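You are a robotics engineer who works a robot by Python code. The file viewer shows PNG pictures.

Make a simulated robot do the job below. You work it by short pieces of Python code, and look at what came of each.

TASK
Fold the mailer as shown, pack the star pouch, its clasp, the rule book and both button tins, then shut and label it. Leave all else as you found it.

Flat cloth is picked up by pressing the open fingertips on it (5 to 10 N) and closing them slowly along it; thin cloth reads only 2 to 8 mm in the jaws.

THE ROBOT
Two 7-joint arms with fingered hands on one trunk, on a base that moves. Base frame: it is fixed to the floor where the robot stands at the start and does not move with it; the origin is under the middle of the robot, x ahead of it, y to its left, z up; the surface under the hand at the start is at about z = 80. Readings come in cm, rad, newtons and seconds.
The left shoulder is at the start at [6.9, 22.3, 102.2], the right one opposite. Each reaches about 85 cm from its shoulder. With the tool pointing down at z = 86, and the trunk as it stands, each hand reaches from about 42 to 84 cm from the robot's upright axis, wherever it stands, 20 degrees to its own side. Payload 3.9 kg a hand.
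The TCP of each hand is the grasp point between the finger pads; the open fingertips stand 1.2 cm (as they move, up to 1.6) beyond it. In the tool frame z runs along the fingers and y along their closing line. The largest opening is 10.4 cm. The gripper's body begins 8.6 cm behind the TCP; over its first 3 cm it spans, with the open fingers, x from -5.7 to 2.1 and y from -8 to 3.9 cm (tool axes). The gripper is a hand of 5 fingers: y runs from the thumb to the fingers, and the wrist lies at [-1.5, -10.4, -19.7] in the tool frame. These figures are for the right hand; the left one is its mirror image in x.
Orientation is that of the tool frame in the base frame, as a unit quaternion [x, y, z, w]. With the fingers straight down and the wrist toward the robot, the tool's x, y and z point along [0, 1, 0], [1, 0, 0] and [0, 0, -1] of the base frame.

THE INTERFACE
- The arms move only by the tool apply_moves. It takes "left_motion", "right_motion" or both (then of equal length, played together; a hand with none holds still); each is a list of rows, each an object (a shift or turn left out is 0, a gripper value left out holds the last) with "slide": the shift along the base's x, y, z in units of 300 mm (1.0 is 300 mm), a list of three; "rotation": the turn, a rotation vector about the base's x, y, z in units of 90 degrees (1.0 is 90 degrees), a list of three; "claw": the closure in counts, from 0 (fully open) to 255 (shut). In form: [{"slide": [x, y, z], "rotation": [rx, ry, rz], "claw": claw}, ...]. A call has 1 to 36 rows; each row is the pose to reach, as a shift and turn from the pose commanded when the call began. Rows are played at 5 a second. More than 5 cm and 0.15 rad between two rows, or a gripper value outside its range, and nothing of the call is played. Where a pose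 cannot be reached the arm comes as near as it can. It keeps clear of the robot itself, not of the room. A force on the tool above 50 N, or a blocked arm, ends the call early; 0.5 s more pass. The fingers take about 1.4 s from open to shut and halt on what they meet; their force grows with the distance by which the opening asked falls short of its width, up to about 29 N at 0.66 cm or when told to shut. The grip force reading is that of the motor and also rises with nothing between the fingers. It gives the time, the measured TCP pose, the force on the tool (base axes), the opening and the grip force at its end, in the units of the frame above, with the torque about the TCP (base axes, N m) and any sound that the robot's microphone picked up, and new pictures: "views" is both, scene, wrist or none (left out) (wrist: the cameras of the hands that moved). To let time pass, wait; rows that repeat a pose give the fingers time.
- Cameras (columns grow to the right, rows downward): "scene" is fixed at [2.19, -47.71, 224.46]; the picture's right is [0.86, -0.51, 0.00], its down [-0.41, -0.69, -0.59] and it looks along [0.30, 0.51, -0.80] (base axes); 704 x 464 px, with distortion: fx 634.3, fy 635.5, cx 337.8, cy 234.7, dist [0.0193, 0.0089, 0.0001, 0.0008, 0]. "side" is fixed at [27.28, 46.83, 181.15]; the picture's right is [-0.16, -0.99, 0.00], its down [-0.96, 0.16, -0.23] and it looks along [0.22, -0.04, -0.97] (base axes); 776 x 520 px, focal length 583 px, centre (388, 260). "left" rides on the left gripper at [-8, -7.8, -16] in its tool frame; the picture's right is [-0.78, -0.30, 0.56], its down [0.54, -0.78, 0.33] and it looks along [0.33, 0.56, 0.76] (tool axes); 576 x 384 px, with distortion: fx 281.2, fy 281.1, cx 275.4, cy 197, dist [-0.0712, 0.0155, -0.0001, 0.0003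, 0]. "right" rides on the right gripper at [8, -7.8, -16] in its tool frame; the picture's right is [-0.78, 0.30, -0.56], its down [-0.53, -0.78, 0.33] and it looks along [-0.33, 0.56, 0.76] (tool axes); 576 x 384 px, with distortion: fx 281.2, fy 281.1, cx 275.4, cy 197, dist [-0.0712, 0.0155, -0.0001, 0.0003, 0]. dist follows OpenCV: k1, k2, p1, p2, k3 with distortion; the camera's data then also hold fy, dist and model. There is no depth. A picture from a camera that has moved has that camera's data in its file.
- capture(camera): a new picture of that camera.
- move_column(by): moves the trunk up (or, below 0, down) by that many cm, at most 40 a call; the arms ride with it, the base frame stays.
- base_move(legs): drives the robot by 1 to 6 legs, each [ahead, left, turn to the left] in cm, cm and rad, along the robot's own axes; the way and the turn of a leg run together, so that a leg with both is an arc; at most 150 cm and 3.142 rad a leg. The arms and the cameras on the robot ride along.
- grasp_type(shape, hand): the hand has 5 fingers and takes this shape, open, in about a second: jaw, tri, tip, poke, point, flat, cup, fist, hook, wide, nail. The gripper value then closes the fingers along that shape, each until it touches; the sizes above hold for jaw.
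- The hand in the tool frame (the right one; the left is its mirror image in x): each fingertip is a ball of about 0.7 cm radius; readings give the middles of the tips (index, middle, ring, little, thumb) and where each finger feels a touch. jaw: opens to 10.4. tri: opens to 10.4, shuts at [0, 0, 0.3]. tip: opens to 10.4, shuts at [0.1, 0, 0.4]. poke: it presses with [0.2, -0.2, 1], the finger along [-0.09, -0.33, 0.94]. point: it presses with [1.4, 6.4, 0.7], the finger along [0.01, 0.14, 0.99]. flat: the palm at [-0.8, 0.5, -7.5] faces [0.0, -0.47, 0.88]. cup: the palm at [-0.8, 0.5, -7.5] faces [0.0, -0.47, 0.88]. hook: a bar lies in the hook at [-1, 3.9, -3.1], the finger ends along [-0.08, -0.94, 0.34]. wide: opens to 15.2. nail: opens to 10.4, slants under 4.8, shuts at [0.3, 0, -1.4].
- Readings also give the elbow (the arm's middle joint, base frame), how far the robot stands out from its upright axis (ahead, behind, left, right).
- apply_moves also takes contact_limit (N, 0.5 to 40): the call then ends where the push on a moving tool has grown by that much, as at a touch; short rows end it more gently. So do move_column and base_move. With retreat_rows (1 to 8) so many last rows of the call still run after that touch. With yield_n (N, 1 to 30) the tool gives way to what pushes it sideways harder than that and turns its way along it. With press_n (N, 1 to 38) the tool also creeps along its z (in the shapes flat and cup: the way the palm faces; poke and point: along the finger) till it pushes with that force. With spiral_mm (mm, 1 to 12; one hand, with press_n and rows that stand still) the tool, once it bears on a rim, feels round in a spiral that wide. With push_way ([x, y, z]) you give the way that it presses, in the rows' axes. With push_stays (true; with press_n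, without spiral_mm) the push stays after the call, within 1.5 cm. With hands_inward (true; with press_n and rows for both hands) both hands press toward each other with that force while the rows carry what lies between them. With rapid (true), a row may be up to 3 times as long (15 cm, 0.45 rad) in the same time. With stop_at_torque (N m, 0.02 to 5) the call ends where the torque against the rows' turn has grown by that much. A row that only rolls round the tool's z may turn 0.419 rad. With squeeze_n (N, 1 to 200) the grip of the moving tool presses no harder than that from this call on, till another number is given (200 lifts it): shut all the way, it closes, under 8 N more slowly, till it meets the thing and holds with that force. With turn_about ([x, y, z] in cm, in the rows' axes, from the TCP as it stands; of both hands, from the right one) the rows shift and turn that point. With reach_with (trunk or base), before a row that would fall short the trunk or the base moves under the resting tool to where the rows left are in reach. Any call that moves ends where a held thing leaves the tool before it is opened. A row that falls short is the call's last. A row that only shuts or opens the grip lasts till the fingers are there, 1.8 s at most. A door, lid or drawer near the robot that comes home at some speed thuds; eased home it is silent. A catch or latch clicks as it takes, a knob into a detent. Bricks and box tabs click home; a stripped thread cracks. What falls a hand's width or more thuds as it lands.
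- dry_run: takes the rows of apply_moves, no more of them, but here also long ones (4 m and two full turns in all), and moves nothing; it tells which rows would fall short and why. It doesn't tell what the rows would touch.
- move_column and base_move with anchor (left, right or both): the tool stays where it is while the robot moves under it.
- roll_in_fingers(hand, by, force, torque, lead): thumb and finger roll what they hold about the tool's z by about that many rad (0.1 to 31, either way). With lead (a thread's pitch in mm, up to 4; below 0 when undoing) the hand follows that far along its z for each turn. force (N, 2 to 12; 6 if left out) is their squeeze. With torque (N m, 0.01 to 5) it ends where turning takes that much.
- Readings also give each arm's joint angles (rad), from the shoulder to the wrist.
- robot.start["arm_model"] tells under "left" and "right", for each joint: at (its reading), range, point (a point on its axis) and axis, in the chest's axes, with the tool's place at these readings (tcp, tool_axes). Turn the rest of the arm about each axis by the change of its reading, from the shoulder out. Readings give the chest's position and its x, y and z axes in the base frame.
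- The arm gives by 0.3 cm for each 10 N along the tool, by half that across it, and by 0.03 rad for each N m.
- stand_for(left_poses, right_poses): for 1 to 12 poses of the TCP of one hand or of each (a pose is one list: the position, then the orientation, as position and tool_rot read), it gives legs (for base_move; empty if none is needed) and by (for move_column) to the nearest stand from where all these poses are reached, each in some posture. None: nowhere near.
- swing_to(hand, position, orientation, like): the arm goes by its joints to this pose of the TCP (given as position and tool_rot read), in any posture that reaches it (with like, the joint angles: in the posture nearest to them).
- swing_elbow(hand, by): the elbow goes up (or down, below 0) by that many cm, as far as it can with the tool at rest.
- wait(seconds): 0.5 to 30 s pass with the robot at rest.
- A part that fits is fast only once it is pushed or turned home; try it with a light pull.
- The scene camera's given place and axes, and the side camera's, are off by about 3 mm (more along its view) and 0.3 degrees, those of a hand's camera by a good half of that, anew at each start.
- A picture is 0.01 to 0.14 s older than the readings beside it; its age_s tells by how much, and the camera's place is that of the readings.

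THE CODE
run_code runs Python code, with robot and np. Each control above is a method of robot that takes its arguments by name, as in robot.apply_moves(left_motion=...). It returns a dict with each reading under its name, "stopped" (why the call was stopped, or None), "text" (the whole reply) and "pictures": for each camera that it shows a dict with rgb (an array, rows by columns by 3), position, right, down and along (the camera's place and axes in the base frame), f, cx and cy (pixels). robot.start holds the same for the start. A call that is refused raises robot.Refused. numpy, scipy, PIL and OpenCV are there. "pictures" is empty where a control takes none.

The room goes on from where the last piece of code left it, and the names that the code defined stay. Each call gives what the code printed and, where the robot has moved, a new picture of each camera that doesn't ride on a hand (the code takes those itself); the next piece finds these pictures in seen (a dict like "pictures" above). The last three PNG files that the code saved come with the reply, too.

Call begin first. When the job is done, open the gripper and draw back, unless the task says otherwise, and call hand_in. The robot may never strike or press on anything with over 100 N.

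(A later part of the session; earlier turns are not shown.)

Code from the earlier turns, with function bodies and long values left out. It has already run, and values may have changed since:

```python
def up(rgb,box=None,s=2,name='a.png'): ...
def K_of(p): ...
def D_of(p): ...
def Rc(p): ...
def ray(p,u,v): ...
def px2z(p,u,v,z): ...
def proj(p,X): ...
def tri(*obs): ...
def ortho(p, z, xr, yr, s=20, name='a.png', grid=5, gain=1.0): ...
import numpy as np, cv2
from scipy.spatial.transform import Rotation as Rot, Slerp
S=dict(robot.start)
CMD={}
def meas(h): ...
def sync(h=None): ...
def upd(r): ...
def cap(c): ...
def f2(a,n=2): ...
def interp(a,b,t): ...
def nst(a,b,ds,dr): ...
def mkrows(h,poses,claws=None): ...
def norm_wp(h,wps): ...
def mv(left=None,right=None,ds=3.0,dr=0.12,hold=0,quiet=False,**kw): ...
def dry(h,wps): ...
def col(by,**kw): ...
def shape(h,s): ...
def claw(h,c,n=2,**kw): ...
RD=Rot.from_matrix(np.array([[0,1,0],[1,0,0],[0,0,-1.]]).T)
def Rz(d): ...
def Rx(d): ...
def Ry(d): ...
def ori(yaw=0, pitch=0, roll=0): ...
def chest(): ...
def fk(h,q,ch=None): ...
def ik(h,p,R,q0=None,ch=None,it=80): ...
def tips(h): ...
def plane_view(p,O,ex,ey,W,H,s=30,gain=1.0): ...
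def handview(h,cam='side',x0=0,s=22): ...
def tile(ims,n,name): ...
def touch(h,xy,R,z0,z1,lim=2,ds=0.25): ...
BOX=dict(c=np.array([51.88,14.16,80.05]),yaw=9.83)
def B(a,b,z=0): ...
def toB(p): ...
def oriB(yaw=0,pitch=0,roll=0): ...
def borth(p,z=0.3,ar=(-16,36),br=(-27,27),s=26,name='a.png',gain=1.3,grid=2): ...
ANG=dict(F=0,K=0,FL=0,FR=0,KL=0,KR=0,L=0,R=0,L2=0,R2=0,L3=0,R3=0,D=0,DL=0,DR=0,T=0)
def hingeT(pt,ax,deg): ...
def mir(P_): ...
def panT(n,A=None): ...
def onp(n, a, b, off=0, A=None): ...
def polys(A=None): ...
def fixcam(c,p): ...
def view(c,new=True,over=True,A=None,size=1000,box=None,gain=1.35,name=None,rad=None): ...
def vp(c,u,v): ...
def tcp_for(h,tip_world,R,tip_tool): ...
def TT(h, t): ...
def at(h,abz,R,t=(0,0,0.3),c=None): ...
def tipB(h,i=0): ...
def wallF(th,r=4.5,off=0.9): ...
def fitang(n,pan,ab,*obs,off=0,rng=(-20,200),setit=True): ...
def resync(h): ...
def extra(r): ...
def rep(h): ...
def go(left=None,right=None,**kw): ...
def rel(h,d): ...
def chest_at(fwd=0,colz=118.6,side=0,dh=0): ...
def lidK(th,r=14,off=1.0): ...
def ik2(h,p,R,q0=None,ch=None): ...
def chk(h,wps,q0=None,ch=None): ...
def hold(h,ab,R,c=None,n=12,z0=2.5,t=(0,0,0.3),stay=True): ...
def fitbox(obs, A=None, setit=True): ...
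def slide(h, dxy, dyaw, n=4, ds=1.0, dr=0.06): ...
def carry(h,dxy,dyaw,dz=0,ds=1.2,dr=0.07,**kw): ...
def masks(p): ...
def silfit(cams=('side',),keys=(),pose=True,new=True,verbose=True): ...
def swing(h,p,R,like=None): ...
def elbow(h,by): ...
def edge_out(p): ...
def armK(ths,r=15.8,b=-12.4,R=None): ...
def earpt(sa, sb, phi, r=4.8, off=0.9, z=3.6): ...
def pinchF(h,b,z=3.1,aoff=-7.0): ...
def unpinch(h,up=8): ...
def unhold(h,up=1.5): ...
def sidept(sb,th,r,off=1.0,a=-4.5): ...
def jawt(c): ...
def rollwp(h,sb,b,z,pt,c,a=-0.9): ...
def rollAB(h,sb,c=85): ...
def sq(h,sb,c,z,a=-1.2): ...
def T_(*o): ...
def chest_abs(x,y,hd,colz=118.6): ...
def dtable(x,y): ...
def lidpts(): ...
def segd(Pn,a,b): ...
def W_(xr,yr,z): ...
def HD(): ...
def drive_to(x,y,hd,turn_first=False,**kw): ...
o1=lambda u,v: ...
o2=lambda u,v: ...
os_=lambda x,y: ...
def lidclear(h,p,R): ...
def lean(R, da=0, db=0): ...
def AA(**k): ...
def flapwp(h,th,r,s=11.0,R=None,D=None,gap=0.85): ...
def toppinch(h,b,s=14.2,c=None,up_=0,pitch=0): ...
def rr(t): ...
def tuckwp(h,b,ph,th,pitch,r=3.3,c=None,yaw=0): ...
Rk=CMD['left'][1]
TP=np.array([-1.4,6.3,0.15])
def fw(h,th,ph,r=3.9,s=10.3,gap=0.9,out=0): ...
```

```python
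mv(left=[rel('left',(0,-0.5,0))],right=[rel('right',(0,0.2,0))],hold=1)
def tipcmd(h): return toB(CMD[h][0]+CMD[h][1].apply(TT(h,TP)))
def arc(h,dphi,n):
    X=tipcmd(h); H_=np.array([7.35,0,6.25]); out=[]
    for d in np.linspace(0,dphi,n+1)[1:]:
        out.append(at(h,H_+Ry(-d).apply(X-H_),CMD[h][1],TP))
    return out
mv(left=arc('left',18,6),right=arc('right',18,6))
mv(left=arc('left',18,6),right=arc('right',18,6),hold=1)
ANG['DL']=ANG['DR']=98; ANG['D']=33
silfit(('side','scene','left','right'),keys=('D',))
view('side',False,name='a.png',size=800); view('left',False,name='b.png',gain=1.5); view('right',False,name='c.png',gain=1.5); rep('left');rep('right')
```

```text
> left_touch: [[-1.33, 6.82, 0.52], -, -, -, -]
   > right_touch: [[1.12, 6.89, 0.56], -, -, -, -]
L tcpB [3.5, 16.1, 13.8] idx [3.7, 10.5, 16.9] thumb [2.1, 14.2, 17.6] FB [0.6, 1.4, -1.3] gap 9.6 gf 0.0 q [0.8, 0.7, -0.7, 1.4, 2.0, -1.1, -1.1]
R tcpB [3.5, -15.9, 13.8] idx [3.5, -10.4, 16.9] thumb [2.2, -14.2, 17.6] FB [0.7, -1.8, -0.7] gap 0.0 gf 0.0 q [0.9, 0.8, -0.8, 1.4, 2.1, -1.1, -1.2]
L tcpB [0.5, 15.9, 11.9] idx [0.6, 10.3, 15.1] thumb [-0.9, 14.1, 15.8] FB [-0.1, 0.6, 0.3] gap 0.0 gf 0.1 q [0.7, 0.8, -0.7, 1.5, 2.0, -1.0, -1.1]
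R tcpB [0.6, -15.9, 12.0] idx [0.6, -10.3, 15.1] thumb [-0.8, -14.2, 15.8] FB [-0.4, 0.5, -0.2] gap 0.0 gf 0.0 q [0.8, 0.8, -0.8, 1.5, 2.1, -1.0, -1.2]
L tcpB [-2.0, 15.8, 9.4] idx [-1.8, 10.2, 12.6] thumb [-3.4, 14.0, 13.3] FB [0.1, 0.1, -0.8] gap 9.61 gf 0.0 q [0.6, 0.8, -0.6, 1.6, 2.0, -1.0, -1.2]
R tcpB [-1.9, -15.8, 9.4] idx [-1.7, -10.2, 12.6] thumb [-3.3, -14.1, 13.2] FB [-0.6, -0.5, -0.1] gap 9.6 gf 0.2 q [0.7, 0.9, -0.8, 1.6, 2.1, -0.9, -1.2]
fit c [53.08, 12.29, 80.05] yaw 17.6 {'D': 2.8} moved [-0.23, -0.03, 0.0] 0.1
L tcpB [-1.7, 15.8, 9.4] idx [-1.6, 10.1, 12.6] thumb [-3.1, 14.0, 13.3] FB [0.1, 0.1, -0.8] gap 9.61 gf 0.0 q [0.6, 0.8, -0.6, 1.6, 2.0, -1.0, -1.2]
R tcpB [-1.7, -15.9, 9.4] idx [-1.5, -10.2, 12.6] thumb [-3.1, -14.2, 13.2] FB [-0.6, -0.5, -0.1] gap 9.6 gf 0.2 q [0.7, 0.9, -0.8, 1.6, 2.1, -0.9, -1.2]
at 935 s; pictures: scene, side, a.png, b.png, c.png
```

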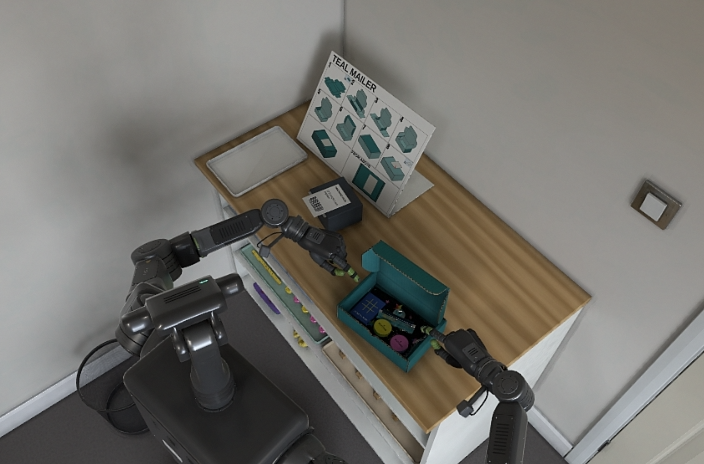

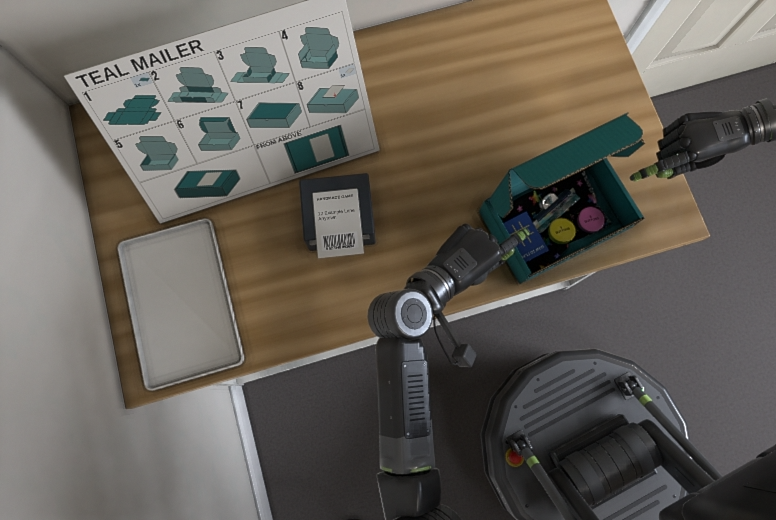

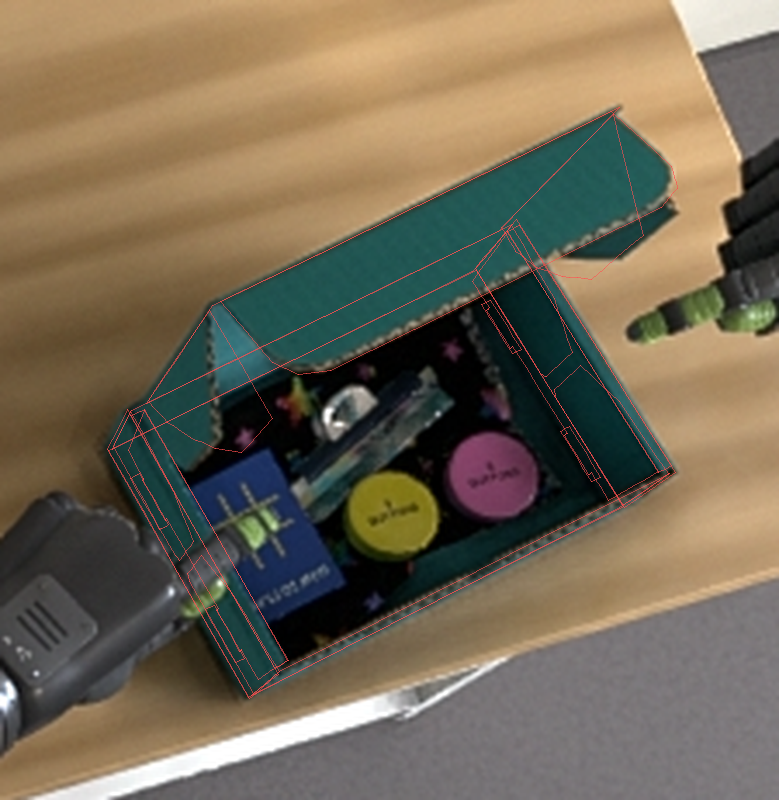

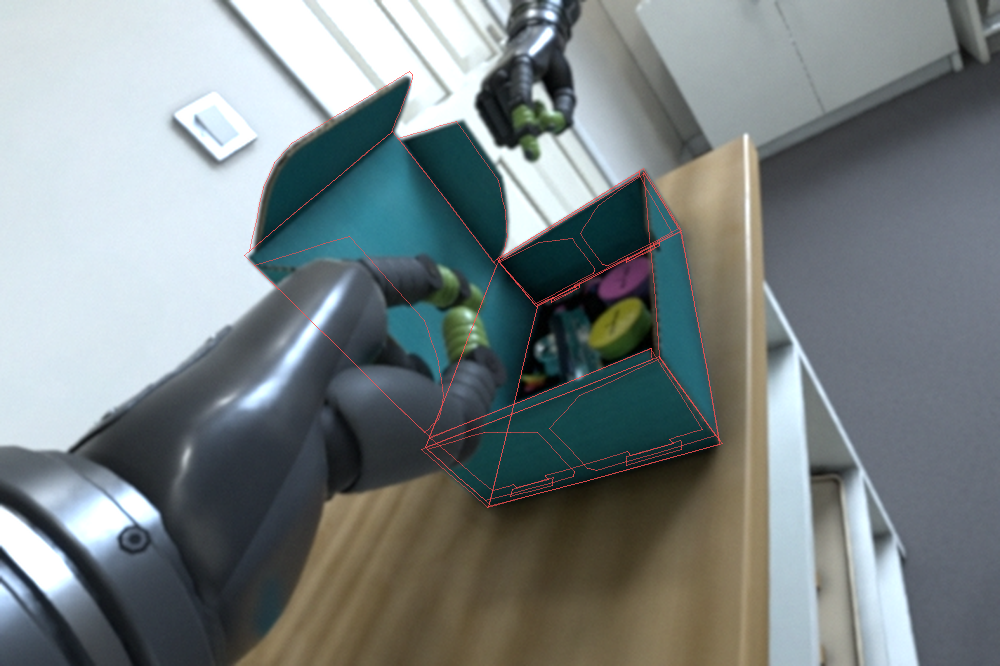

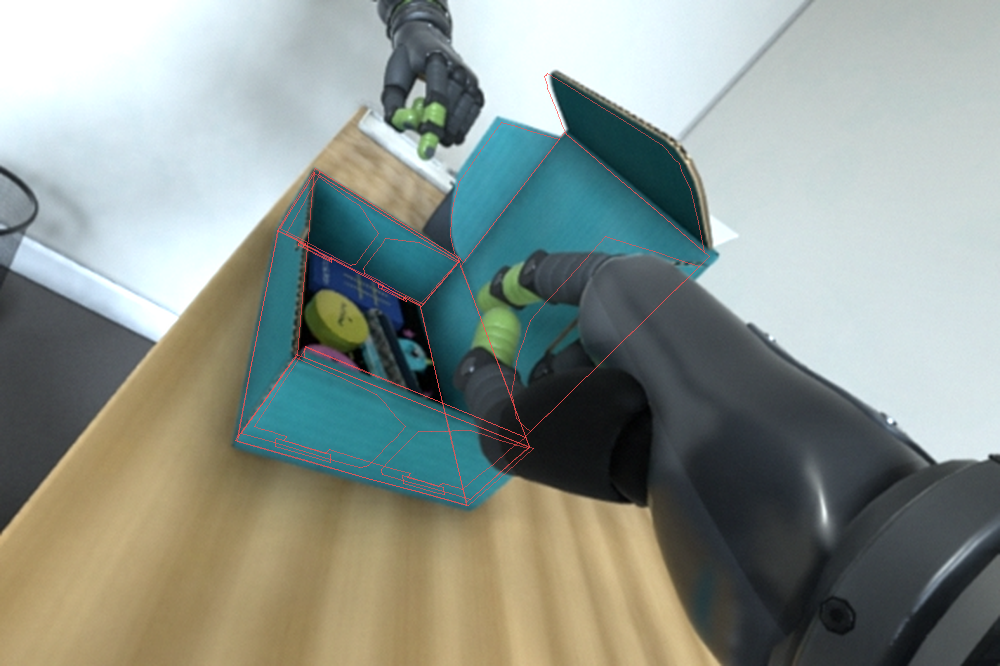

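```python
go(left=[rel('left',(0,6,1)),rel('left',(0,8,12))],right=[rel('right',(0,-6,1)),rel('right',(0,-8,12))])
shape('left','jaw'); shape('right','jaw')
mv(left=[(None,None,135)]*3,right=[(None,None,135)]*3,squeeze_n=200,quiet=True)
ANG['DL']=ANG['DR']=74
silfit(('side','scene'),keys=('D','DL','DR','T'))
HG=np.array([7.35,0,6.25])
def cw(h,ph,d=(0,0,0),c=None,s=11.3):
    sb=1 if h=='left' else -1
    X=np.array([7.35-3.6,sb*10.65,6.25+s])+np.array(d)*[1,sb,1]      # thumb ball at ph=0
    R0=Rz(-28.7*sb)*RD
    T=X-R0.apply([0,-2.7,0.25])
    Q=Ry(-ph)
    return (B(*(HG+Q.apply(T-HG))),Rz(BOX['yaw'])*Q*R0,c)
for h in ('left','right'):
    w=[cw(h,0,(0,4,11)),cw(h,0,(0.3,1.6,9)),cw(h,0,(0.3,1.6,0)),cw(h,20),cw(h,40),cw(h,58)]
    q=chk(h,w); dry(h,w)
```

```text
L tcpB [-1.8, 24.1, 21.4] idx [-1.7, 18.5, 24.6] thumb [-3.2, 22.3, 25.3] FB [0.3, 0.3, 0.0] gap 9.61 gf 0.0 q [0.8, 1.0, -0.5, 1.6, 2.1, -1.2, -1.1]
R tcpB [-1.6, -23.8, 21.4] idx [-1.4, -18.2, 24.6] thumb [-2.9, -22.1, 25.2] FB [-0.1, 0.3, -0.5] gap 9.6 gf 0.0 q [0.9, 1.0, -0.7, 1.5, 2.2, -1.2, -1.1]
fit c [53.1, 12.39, 80.05] yaw 17.6 {'D': 2.7, 'DL': 73.2, 'DR': 74.4, 'T': 66.1} moved [0.02, 0.1, 0.0] 0.0
l [6.1, 13.4, 28.8] err 0.0 0.0 q [1.5, 0.6, -1.0, 1.6, 1.2, -1.4, 0.4] elb [21.0, 44.0, 115.0] wr [-2.0, 20.0, 49.0]
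l [6.4, 11.0, 26.8] err 0.0 0.0 q [1.4, 0.6, -1.1, 1.6, 1.2, -1.4, 0.4] elb [22.0, 43.0, 114.0] wr [-2.0, 17.0, 47.0]
l [6.4, 11.0, 17.8] err 0.0 0.0 q [1.3, 0.6, -1.1, 1.6, 1.1, -1.2, 0.4] elb [21.0, 43.0, 110.0] wr [-2.0, 17.0, 38.0]
l [2.2, 9.4, 16.7] err 0.0 0.0 q [1.1, 0.7, -1.2, 2.0, 0.5, -1.1, 0.7] elb [16.0, 45.0, 107.0] wr [-12.0, 16.0, 32.0]
l [-1.0, 9.4, 14.3] err 0.0 0.0 q [0.8, 0.8, -1.2, 2.2, -0.2, -1.0, 0.9] elb [11.0, 45.0, 102.0] wr [-20.0, 16.0, 24.0]
l [-3.1, 9.4, 11.3] err 0.0 0.0 q [0.5, 0.8, -1.2, 2.1, -0.9, -0.9, 1.2] elb [6.0, 43.0, 97.0] wr [-24.0, 16.0, 15.0]
every row is in reach
left fingertips at the last pose, as now bent (base frame): [[49.4, 19.0, 93.3], [49.5, 20.6, 94.1], [49.1, 21.9, 94.9], [48.1, 23.0, 96.4], [45.6, 21.6, 88.8]]
r [6.1, -13.4, 28.8] err 0.0 0.0 q [1.5, 0.6, -1.1, 1.6, 1.3, -1.4, 0.4] elb [45.0, -33.0, 117.0] wr [-2.0, -20.0, 49.0]
r [6.4, -11.0, 26.8] err 0.0 0.0 q [1.5, 0.6, -1.2, 1.6, 1.2, -1.3, 0.4] elb [46.0, -31.0, 116.0] wr [-2.0, -17.0, 47.0]
r [6.4, -11.0, 17.8] err 0.0 0.0 q [1.4, 0.6, -1.2, 1.6, 1.1, -1.2, 0.5] elb [45.0, -32.0, 112.0] wr [-2.0, -17.0, 38.0]
r [2.2, -9.4, 16.7] err 0.0 0.0 q [1.2, 0.7, -1.3, 2.0, 0.5, -1.1, 0.8] elb [43.0, -36.0, 109.0] wr [-12.0, -16.0, 32.0]
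r [-1.0, -9.4, 14.3] err 0.0 0.0 q [0.9, 0.8, -1.3, 2.2, -0.2, -1.1, 1.0] elb [39.0, -39.0, 103.0] wr [-20.0, -16.0, 24.0]
r [-3.1, -9.4, 11.3] err 0.0 0.0 q [0.7, 0.8, -1.4, 2.1, -0.9, -1.0, 1.3] elb [35.0, -40.0, 98.0] wr [-24.0, -16.0, 15.0]
every row is in reach
right fingertips at the last pose, as now bent (base frame): [[53.9, 5.1, 93.3], [54.7, 3.8, 94.0], [55.3, 2.6, 94.9], [55.1, 1.1, 96.3], [52.2, 0.8, 88.9]]
at 941 s; pictures: scene, side
```

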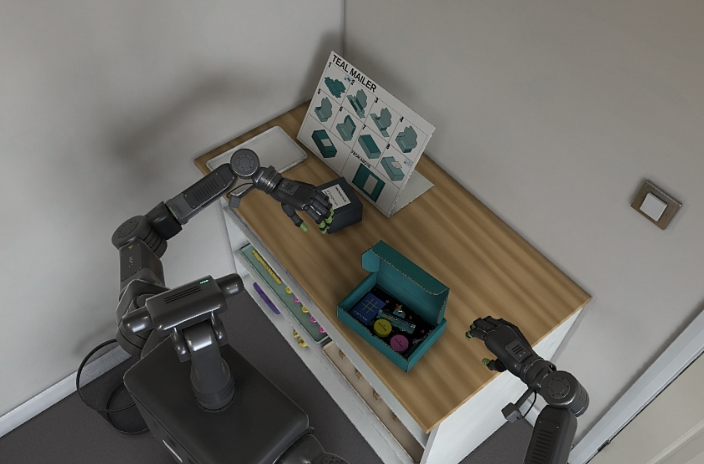

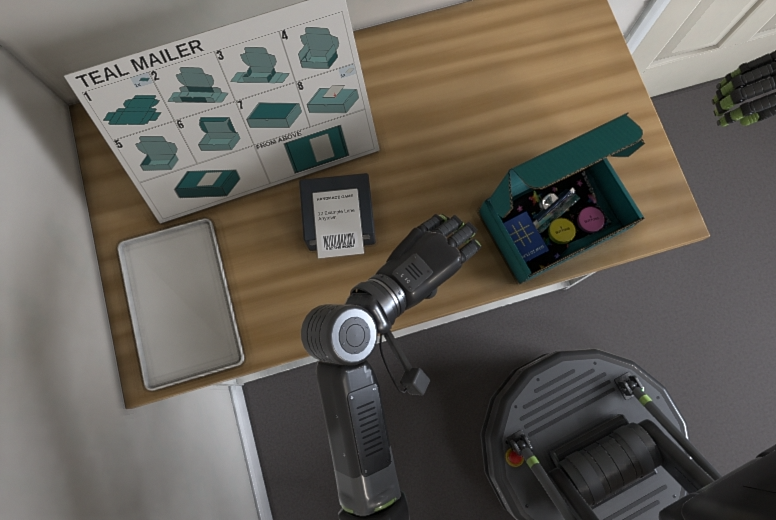

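```python
def both(ph,d=(0,0,0),c=None): return cw('left',ph,d,c),cw('right',ph,d,c)
def go2(seq,**kw):
    return go(left=[s[0] for s in seq],right=[s[1] for s in seq],**kw)
go2([both(0,(0,6,11)),both(0,(0.3,1.8,9),135)])
r=go2([both(0,(0.3,1.8,0))],ds=1.0,contact_limit=2.0)
if not r['stopped']:
    go2([both(1,(0.15,1.2,0),145),both(2,(0,0.6,0),158),both(3,(0,0,0),158)],ds=0.5,hold=2)
ANG['DL']=ANG['DR']=96
view('side',name='a.png',size=800); view('left',name='b.png',gain=1.5); view('right',name='c.png',gain=1.5)
```

```text
L tcpB [6.3, 10.8, 27.0] idx [8.8, 8.7, 26.6] thumb [3.4, 12.4, 26.6] FB [0.4, -0.4, -0.5] gap 4.93 gf 0.0 q [1.5, 0.6, -1.1, 1.6, 1.2, -1.4, 0.4]
R tcpB [6.3, -11.0, 26.8] idx [8.7, -8.9, 26.5] thumb [3.4, -12.5, 26.6] FB [0.4, -0.5, -0.3] gap 4.83 gf 0.0 q [1.5, 0.6, -1.1, 1.6, 1.2, -1.4, 0.4]
L tcpB [6.6, 11.4, 17.7] idx [9.0, 9.3, 17.3] thumb [3.7, 13.0, 17.4] FB [-0.2, 0.5, 0.1] gap 4.93 gf 0.1 q [1.3, 0.6, -1.1, 1.6, 1.1, -1.3, 0.4]
R tcpB [6.5, -11.1, 18.0] idx [8.9, -9.1, 17.7] thumb [3.6, -12.7, 17.8] FB [-0.1, -0.1, -0.3] gap 4.83 gf 0.1 q [1.3, 0.6, -1.2, 1.6, 1.1, -1.2, 0.4]
   > left_mean force: [-0.5, 1.54, 0.55]
   > left_touch: [-, -, -, -, [-0.54, -2.54, 0.37]]
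   > right_mean force: [0.6, -1.45, 0.17]
   > right_touch: [-, -, -, -, [0.47, -2.5, 0.32]]
L tcpB [5.7, 9.6, 17.7] idx [7.7, 7.8, 17.4] thumb [3.2, 11.0, 17.3] FB [-0.4, 2.7, 0.1] gap 4.05 gf 0.0 q [1.3, 0.6, -1.1, 1.7, 1.0, -1.2, 0.5]
R tcpB [5.4, -9.2, 17.8] idx [7.5, -7.4, 17.4] thumb [2.9, -10.7, 17.3] FB [0.5, -2.3, 0.7] gap 3.99 gf 0.1 q [1.3, 0.6, -1.2, 1.7, 1.0, -1.2, 0.5]
at 950 s; pictures: scene, side, a.png, b.png, c.png
```

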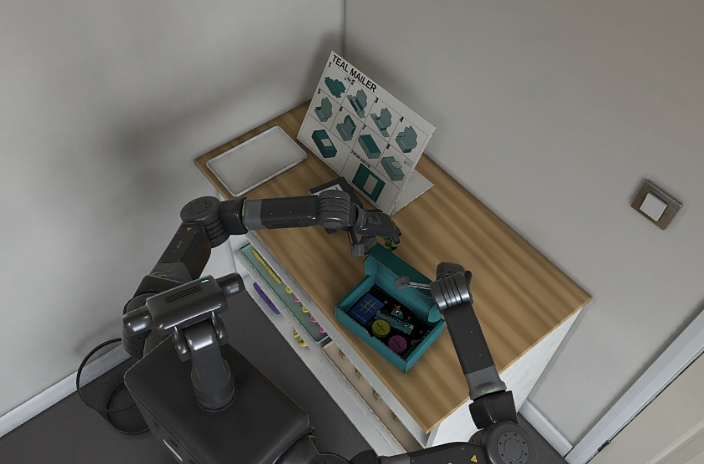

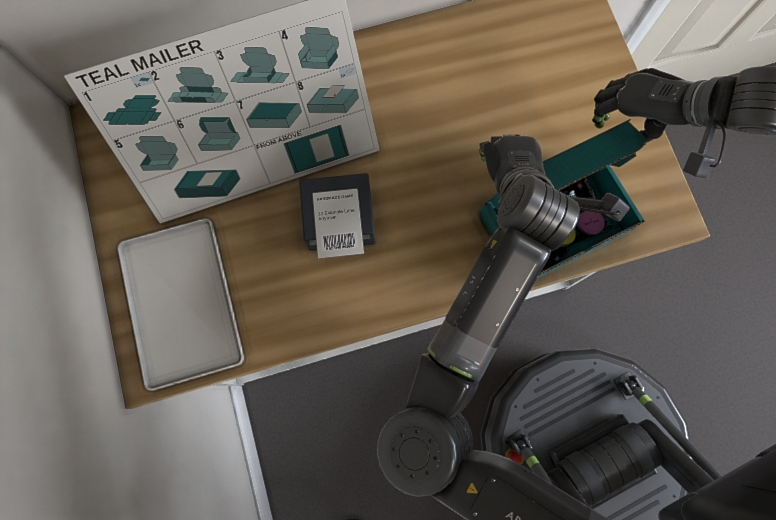

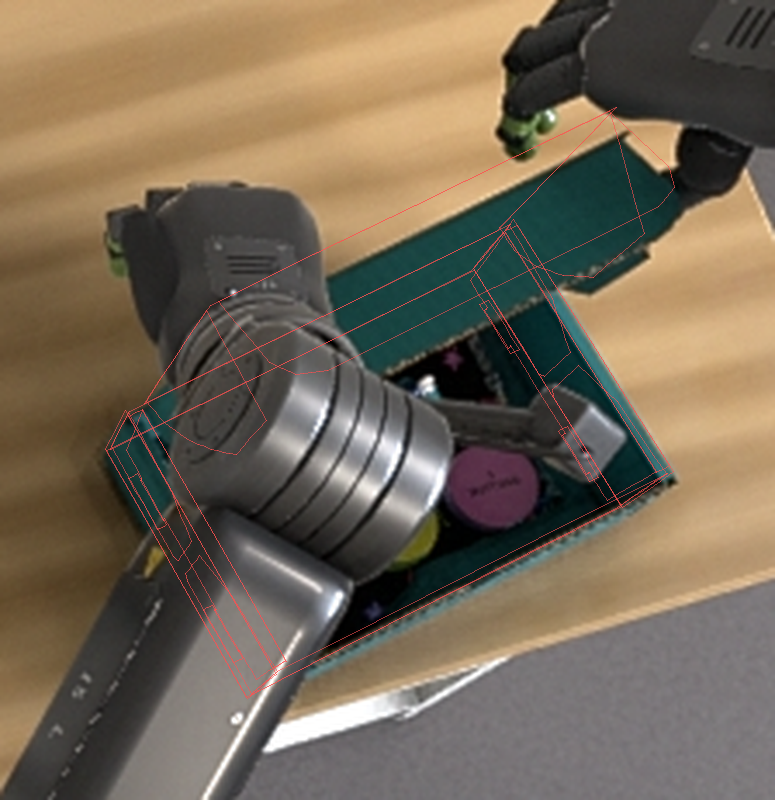

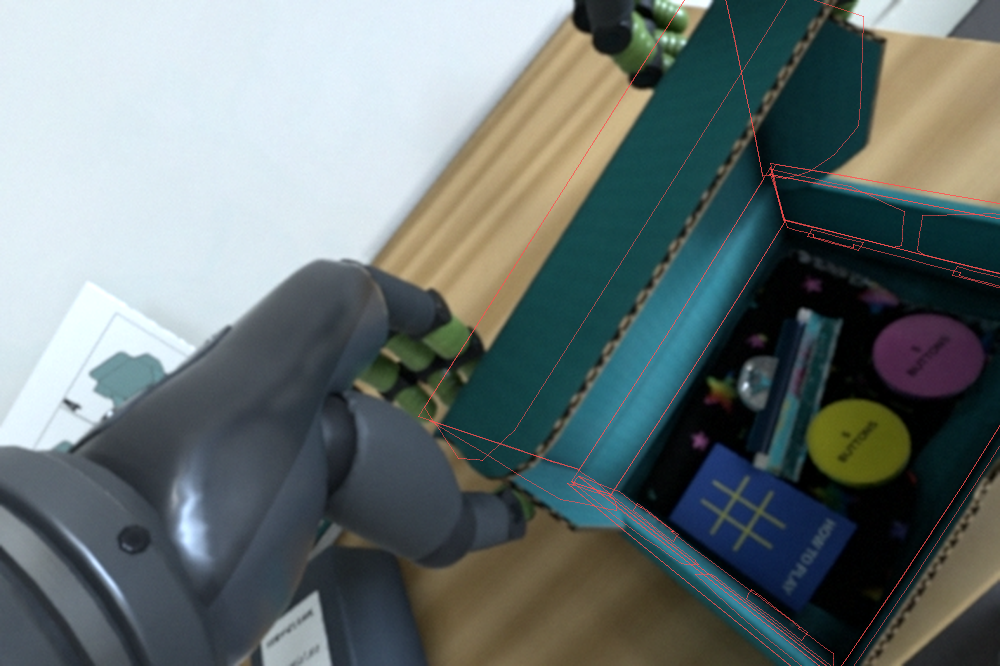

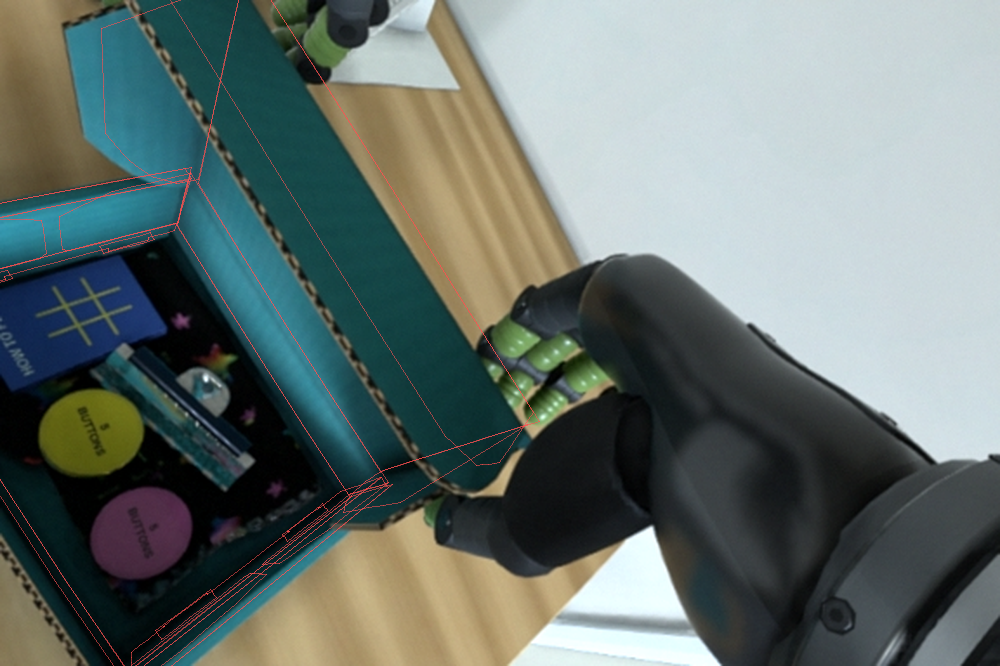

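```python
ANG['D']=9; ANG['DL']=ANG['DR']=88
silfit(('side','scene','left','right'),keys=('D','DL','DR','T'),new=False)
view('left',False,name='b.png',gain=1.5); view('right',False,name='c.png',gain=1.5)
def lidc(X):
    v=Ry(ANG['D']).apply(toB(X)-HG); return f2([-v[0],v[1],v[2]],2)   # out from lid, b, along lid
for h in ('left','right'): print(h,'thumb',lidc(tips(h)[4]),'index',lidc(tips(h)[0]))
```

```text
fit c [53.18, 12.39, 80.05] yaw 18.2 {'D': 7.1, 'DL': 90.6, 'DR': 95.1, 'T': 62.1} moved [0.08, 0.0, 0.0] 0.6
left thumb [2.75, 11.03, 11.48] index [-1.76, 7.74, 11.05]
right thumb [3.19, -10.7, 11.56] index [-1.42, -7.46, 11.02]
at 950 s; pictures: b.png, c.png
```

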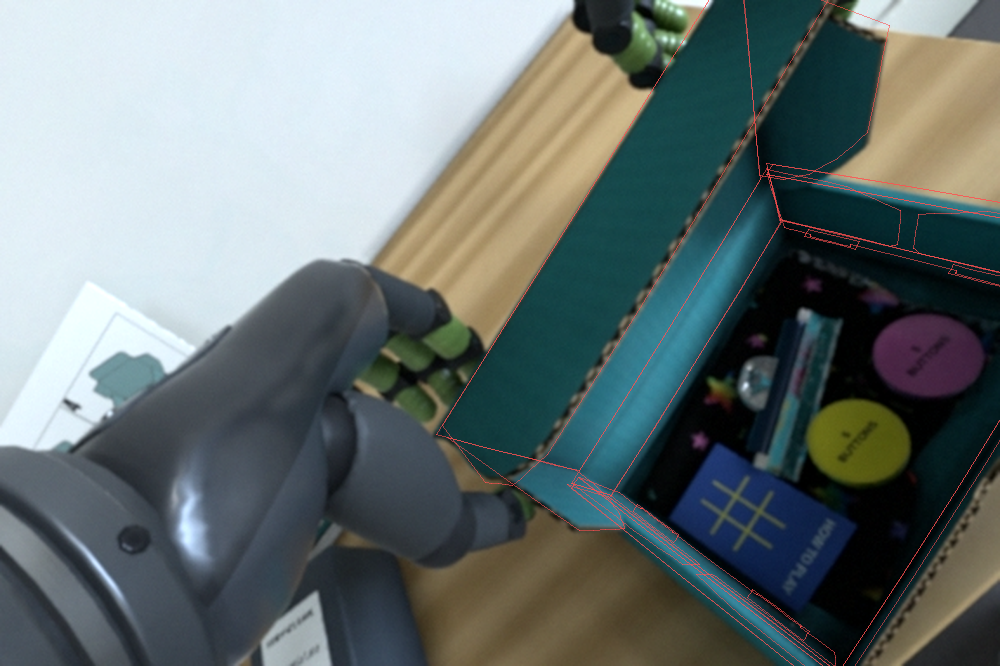

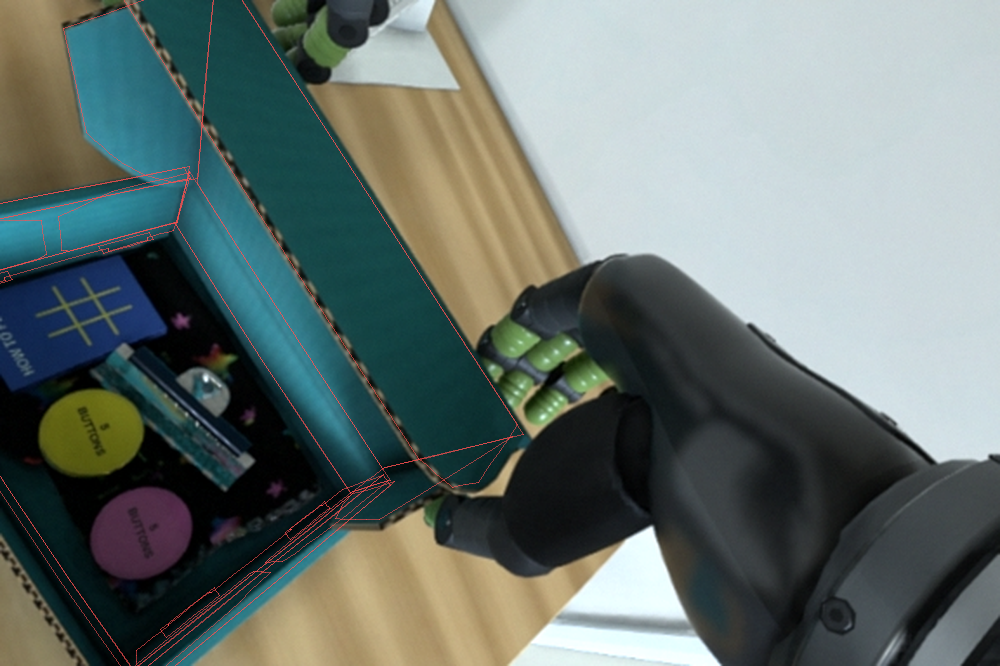

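```python
mv(left=[rel('left',(0,-0.35,0))],right=[rel('right',(0,0.15,0))],quiet=True)
def rigid(h,dphi,n):
    p,R=CMD[h]; ax=Rz(BOX['yaw']).apply([0,-1,0]); Hh=B(*HG)
    return [(Hh+Rot.from_rotvec(ax*np.radians(d)).apply(p-Hh),Rot.from_rotvec(ax*np.radians(d))*R) for d in np.linspace(0,dphi,n+1)[1:]]
mv(left=rigid('left',22,8),right=rigid('right',22,8),hold=1)
ANG['D']=26; ANG['DL']=ANG['DR']=96
silfit(('side','scene','left','right'),keys=('D','DL','DR','T'))
view('left',False,name='b.png',gain=1.5); view('right',False,name='c.png',gain=1.5); view('side',False,name='a.png',size=800)
for h in ('left','right'): print(h,'thumb',lidc(tips(h)[4]),'index',lidc(tips(h)[0]))
```

```text
> left_touch: [[-0.95, 2.2, 0.35], -, -, -, [-0.58, -2.44, 0.33]]
   > right_touch: [[0.87, 2.22, 0.37], -, -, -, [0.61, -2.37, 0.39]]
L tcpB [1.6, 9.2, 16.2] idx [3.6, 7.3, 16.7] thumb [-0.5, 10.5, 14.8] FB [0.3, 0.9, 1.2] gap 4.06 gf 0.0 q [1.1, 0.7, -1.2, 2.1, 0.4, -1.1, 0.8]
R tcpB [1.1, -9.1, 16.3] idx [3.2, -7.3, 16.7] thumb [-1.1, -10.5, 14.9] FB [-0.3, -0.9, 1.3] gap 3.71 gf 0.1 q [1.1, 0.8, -1.3, 2.1, 0.4, -1.1, 0.8]
fit c [52.32, 12.32, 80.05] yaw 17.1 {'D': 19.2, 'DL': 98.0, 'DR': 99.5, 'T': 72.5} moved [-0.86, -0.07, 0.0] -1.1
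left thumb [3.95, 10.29, 10.47] index [-0.55, 7.21, 10.86]
right thumb [4.15, -10.71, 10.55] index [-0.45, -7.4, 10.9]
at 953 s; pictures: scene, side, b.png, c.png, a.png
```

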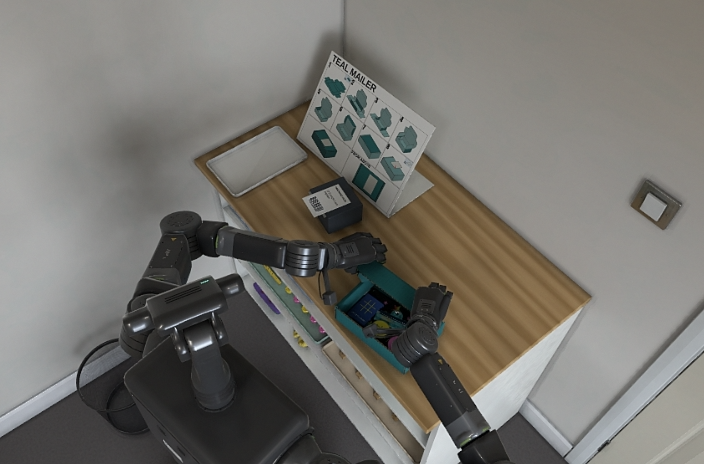

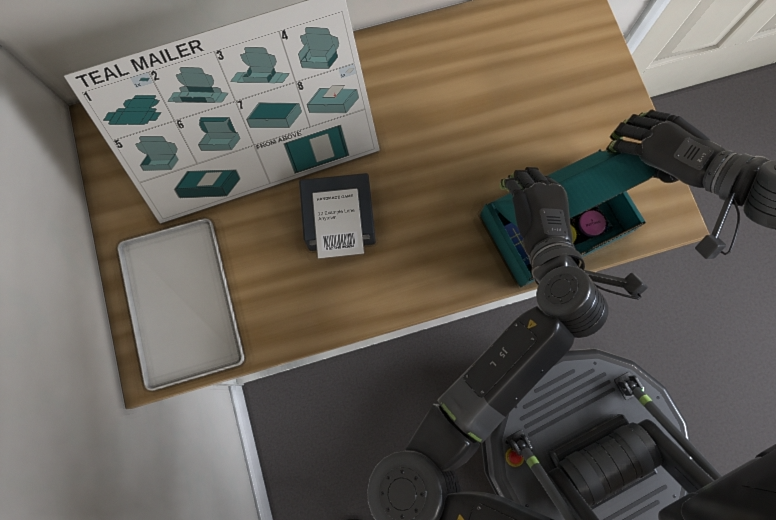

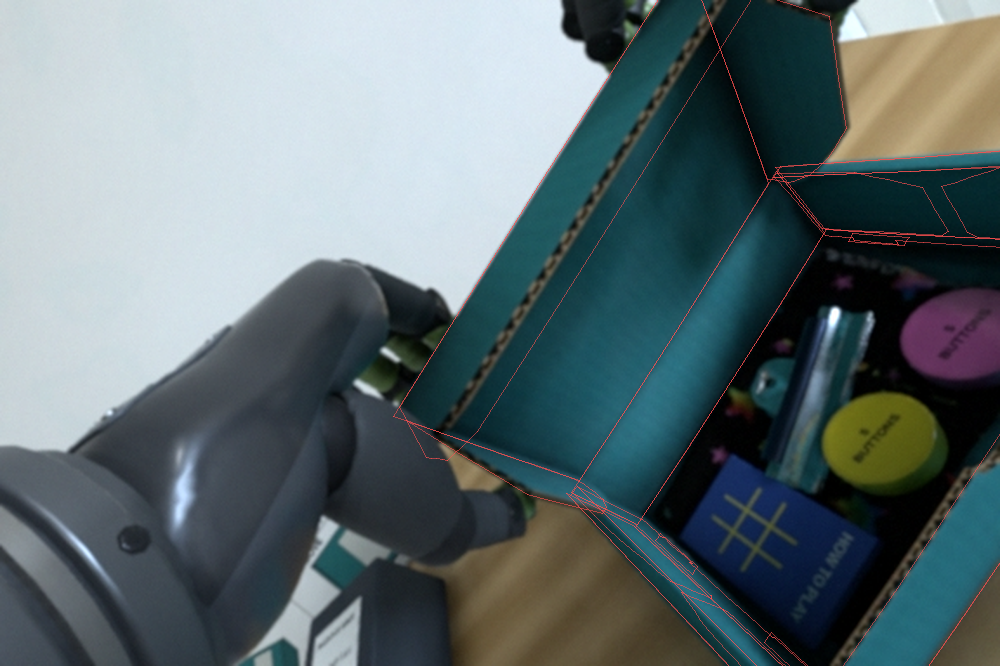

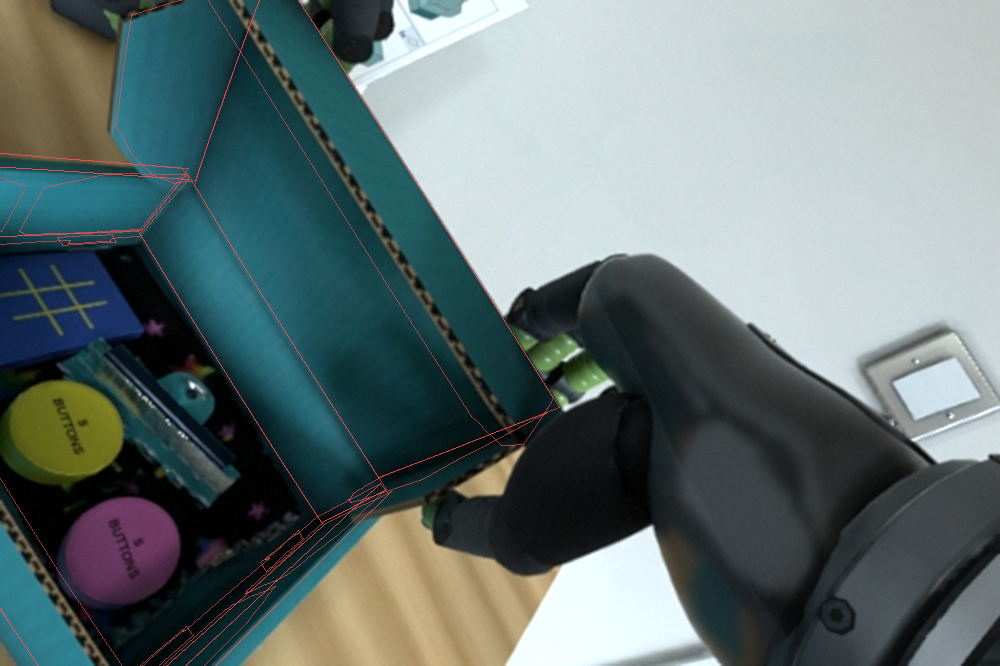

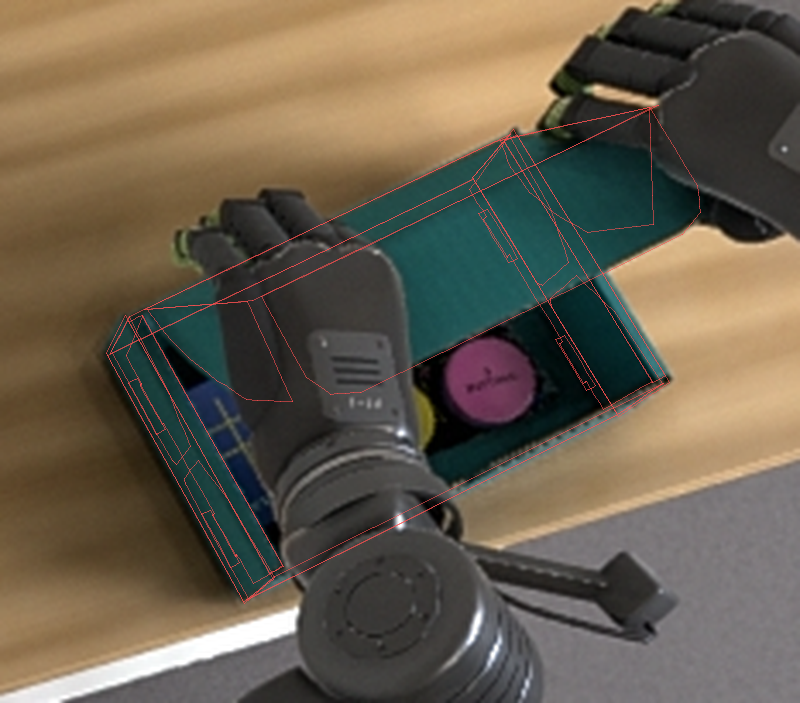

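```python
def rigid(h,dphi,n,shrink=0,rot=1.0):
    p,R=CMD[h]; ax=Rz(BOX['yaw']).apply([0,-1,0]); Hh=B(*HG); out=[]
    v=p-Hh; vr=v-ax*(v@ax); u=vr/np.linalg.norm(vr)
    for t in np.linspace(0,1,n+1)[1:]:
        out.append((Hh+Rot.from_rotvec(ax*np.radians(dphi*t)).apply(v-u*shrink*t),Rot.from_rotvec(ax*np.radians(dphi*t*rot))*R))
    return out
mv(left=rigid('left',18,7,0.3,0.8),right=rigid('right',18,7,0.3,0.8),hold=1)
ANG['D']=37
silfit(('side','scene','left','right'),keys=('D','T'))
view('left',False,name='b.png',gain=1.8); view('right',False,name='c.png',gain=1.8); view('side',False,name='a.png',size=800)
for h in ('left','right'): print(h,'thumb',lidc(tips(h)[4]),'index',lidc(tips(h)[0]))
```

```text
> left_touch: [[-0.9, 2.25, 0.33], -, -, -, [-0.45, -2.35, 0.26]]
   > right_touch: [[0.95, 2.13, 0.32], -, -, -, [0.5, -2.26, 0.33]]
L tcpB [-0.5, 9.0, 13.8] idx [1.4, 7.2, 14.8] thumb [-2.1, 10.3, 12.0] FB [0.3, 1.2, 2.0] gap 3.83 gf 0.0 q [0.8, 0.8, -1.2, 2.2, -0.2, -1.1, 0.9]
R tcpB [-0.6, -9.1, 13.9] idx [1.2, -7.3, 14.9] thumb [-2.2, -10.4, 12.2] FB [0.6, -0.7, 1.3] gap 3.99 gf 0.0 q [0.9, 0.8, -1.3, 2.2, -0.1, -1.1, 1.0]
fit c [52.03, 12.26, 80.05] yaw 16.7 {'D': 36.2, 'T': 71.7} moved [-0.29, -0.06, 0.0] -0.4
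left thumb [4.09, 10.24, 10.09] index [-0.41, 7.14, 10.3]
right thumb [3.93, -10.43, 10.21] index [-0.48, -7.31, 10.41]
at 955 s; pictures: scene, side, b.png, c.png, a.png
```

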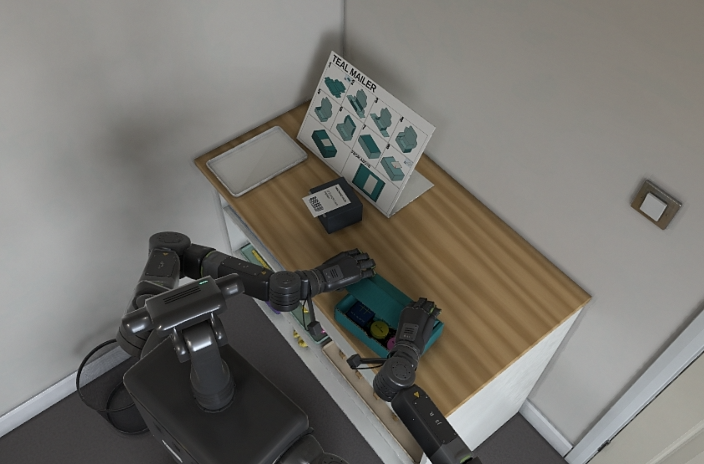

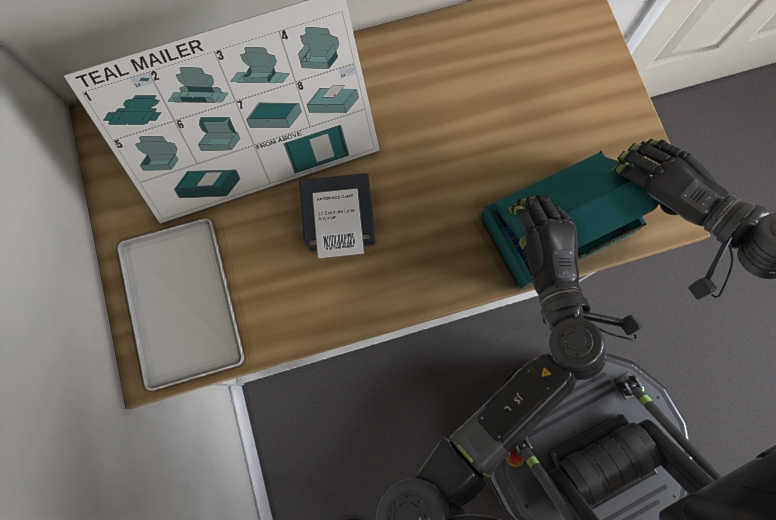

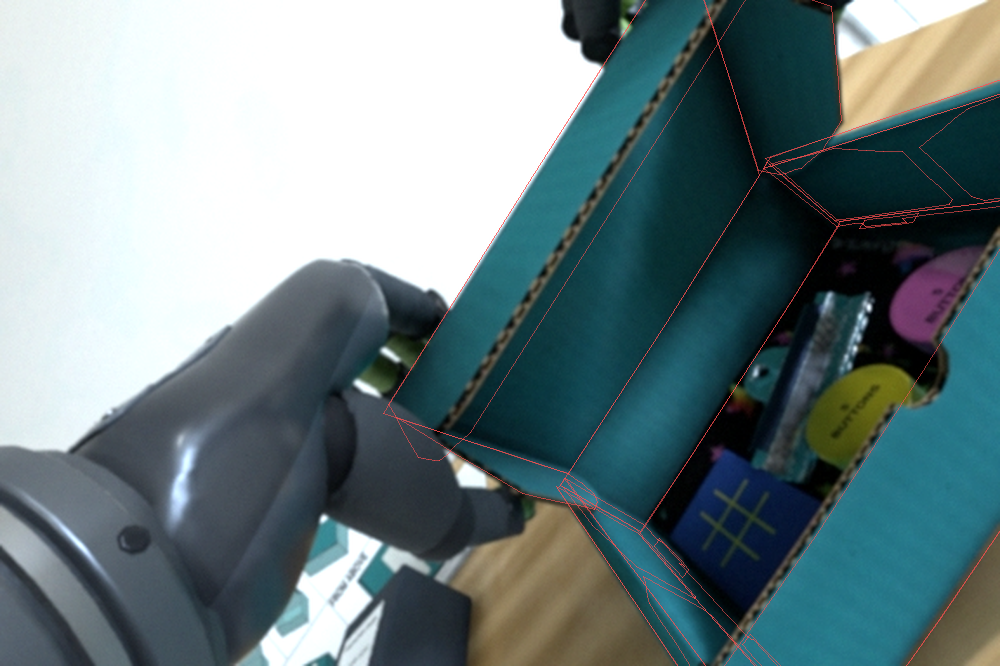

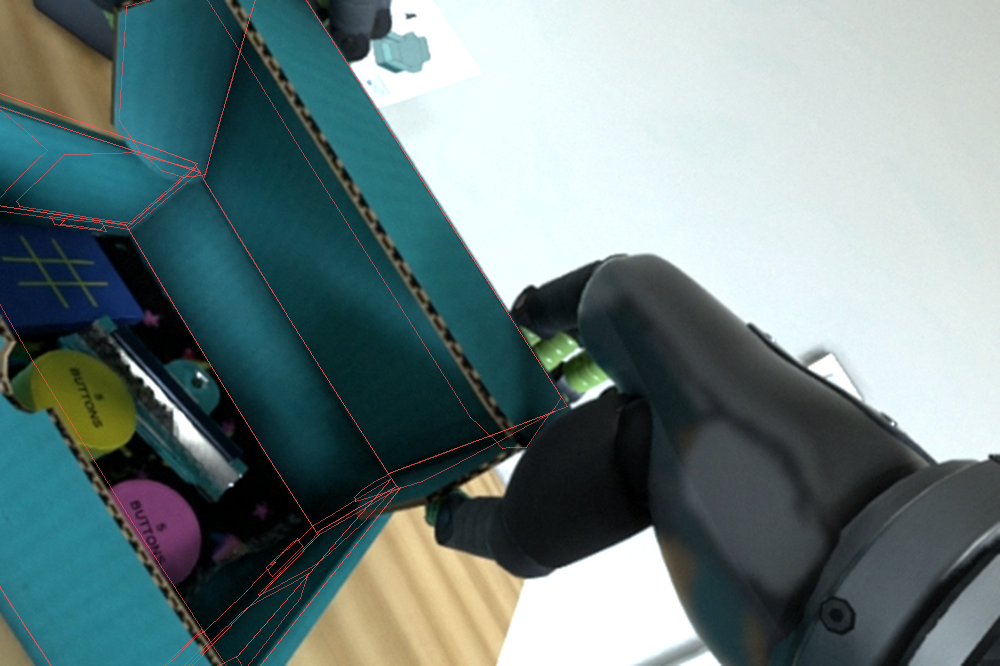

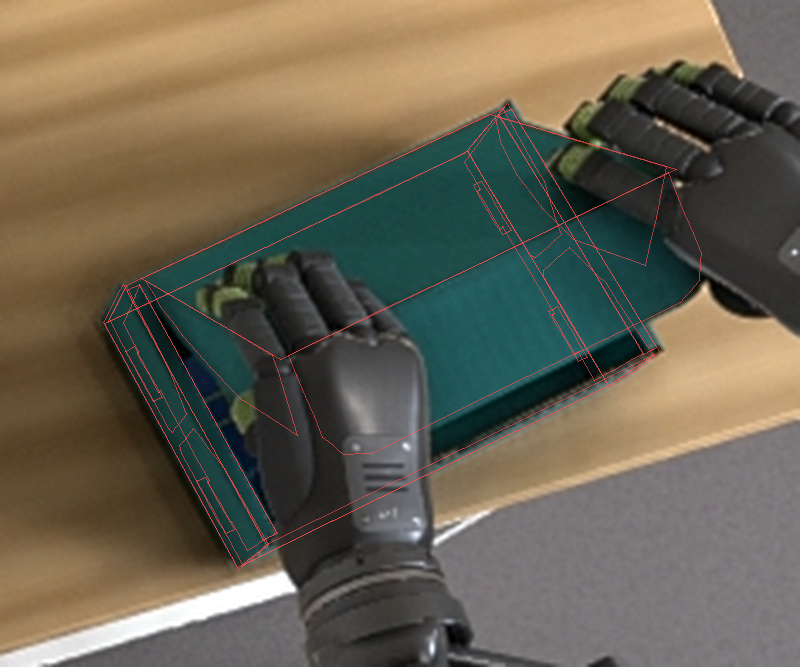

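```python
mv(left=rigid('left',21,8,0.1,0.6),right=rigid('right',21,8,0.1,0.6),hold=1)
ANG['D']=57
silfit(('side','scene','left','right'),keys=('D','T'))
view('left',False,name='b.png',gain=1.8); view('right',False,name='c.png',gain=1.8); view('scene',False,name='a.png',size=800)
for h in ('left','right'): print(h,'thumb',lidc(tips(h)[4]),'index',lidc(tips(h)[0]))
```

```text
> left_touch: [[-0.9, 2.15, 0.38], -, -, -, [-0.57, -2.47, 0.33]]
   > right_touch: [[0.95, 2.0, 0.44], -, -, -, [0.6, -2.44, 0.31]]
L tcpB [-2.4, 9.0, 10.7] idx [-0.8, 7.2, 12.0] thumb [-3.7, 10.3, 8.5] FB [0.6, 1.7, 3.1] gap 4.02 gf 0.0 q [0.6, 0.8, -1.2, 2.2, -0.7, -1.0, 1.1]
R tcpB [-2.2, -9.4, 10.8] idx [-0.6, -7.6, 12.2] thumb [-3.5, -10.7, 8.7] FB [-0.4, -2.2, -0.3] gap 3.88 gf 0.0 q [0.7, 0.8, -1.4, 2.2, -0.7, -1.0, 1.2]
fit c [51.96, 12.16, 80.05] yaw 16.6 {'D': 57.1, 'T': 66.2} moved [-0.06, -0.09, 0.0] -0.1
left thumb [4.1, 10.42, 10.45] index [-0.46, 7.28, 9.91]
right thumb [3.75, -10.66, 10.36] index [-0.67, -7.5, 9.84]
at 958 s; pictures: scene, side, b.png, c.png, a.png
```

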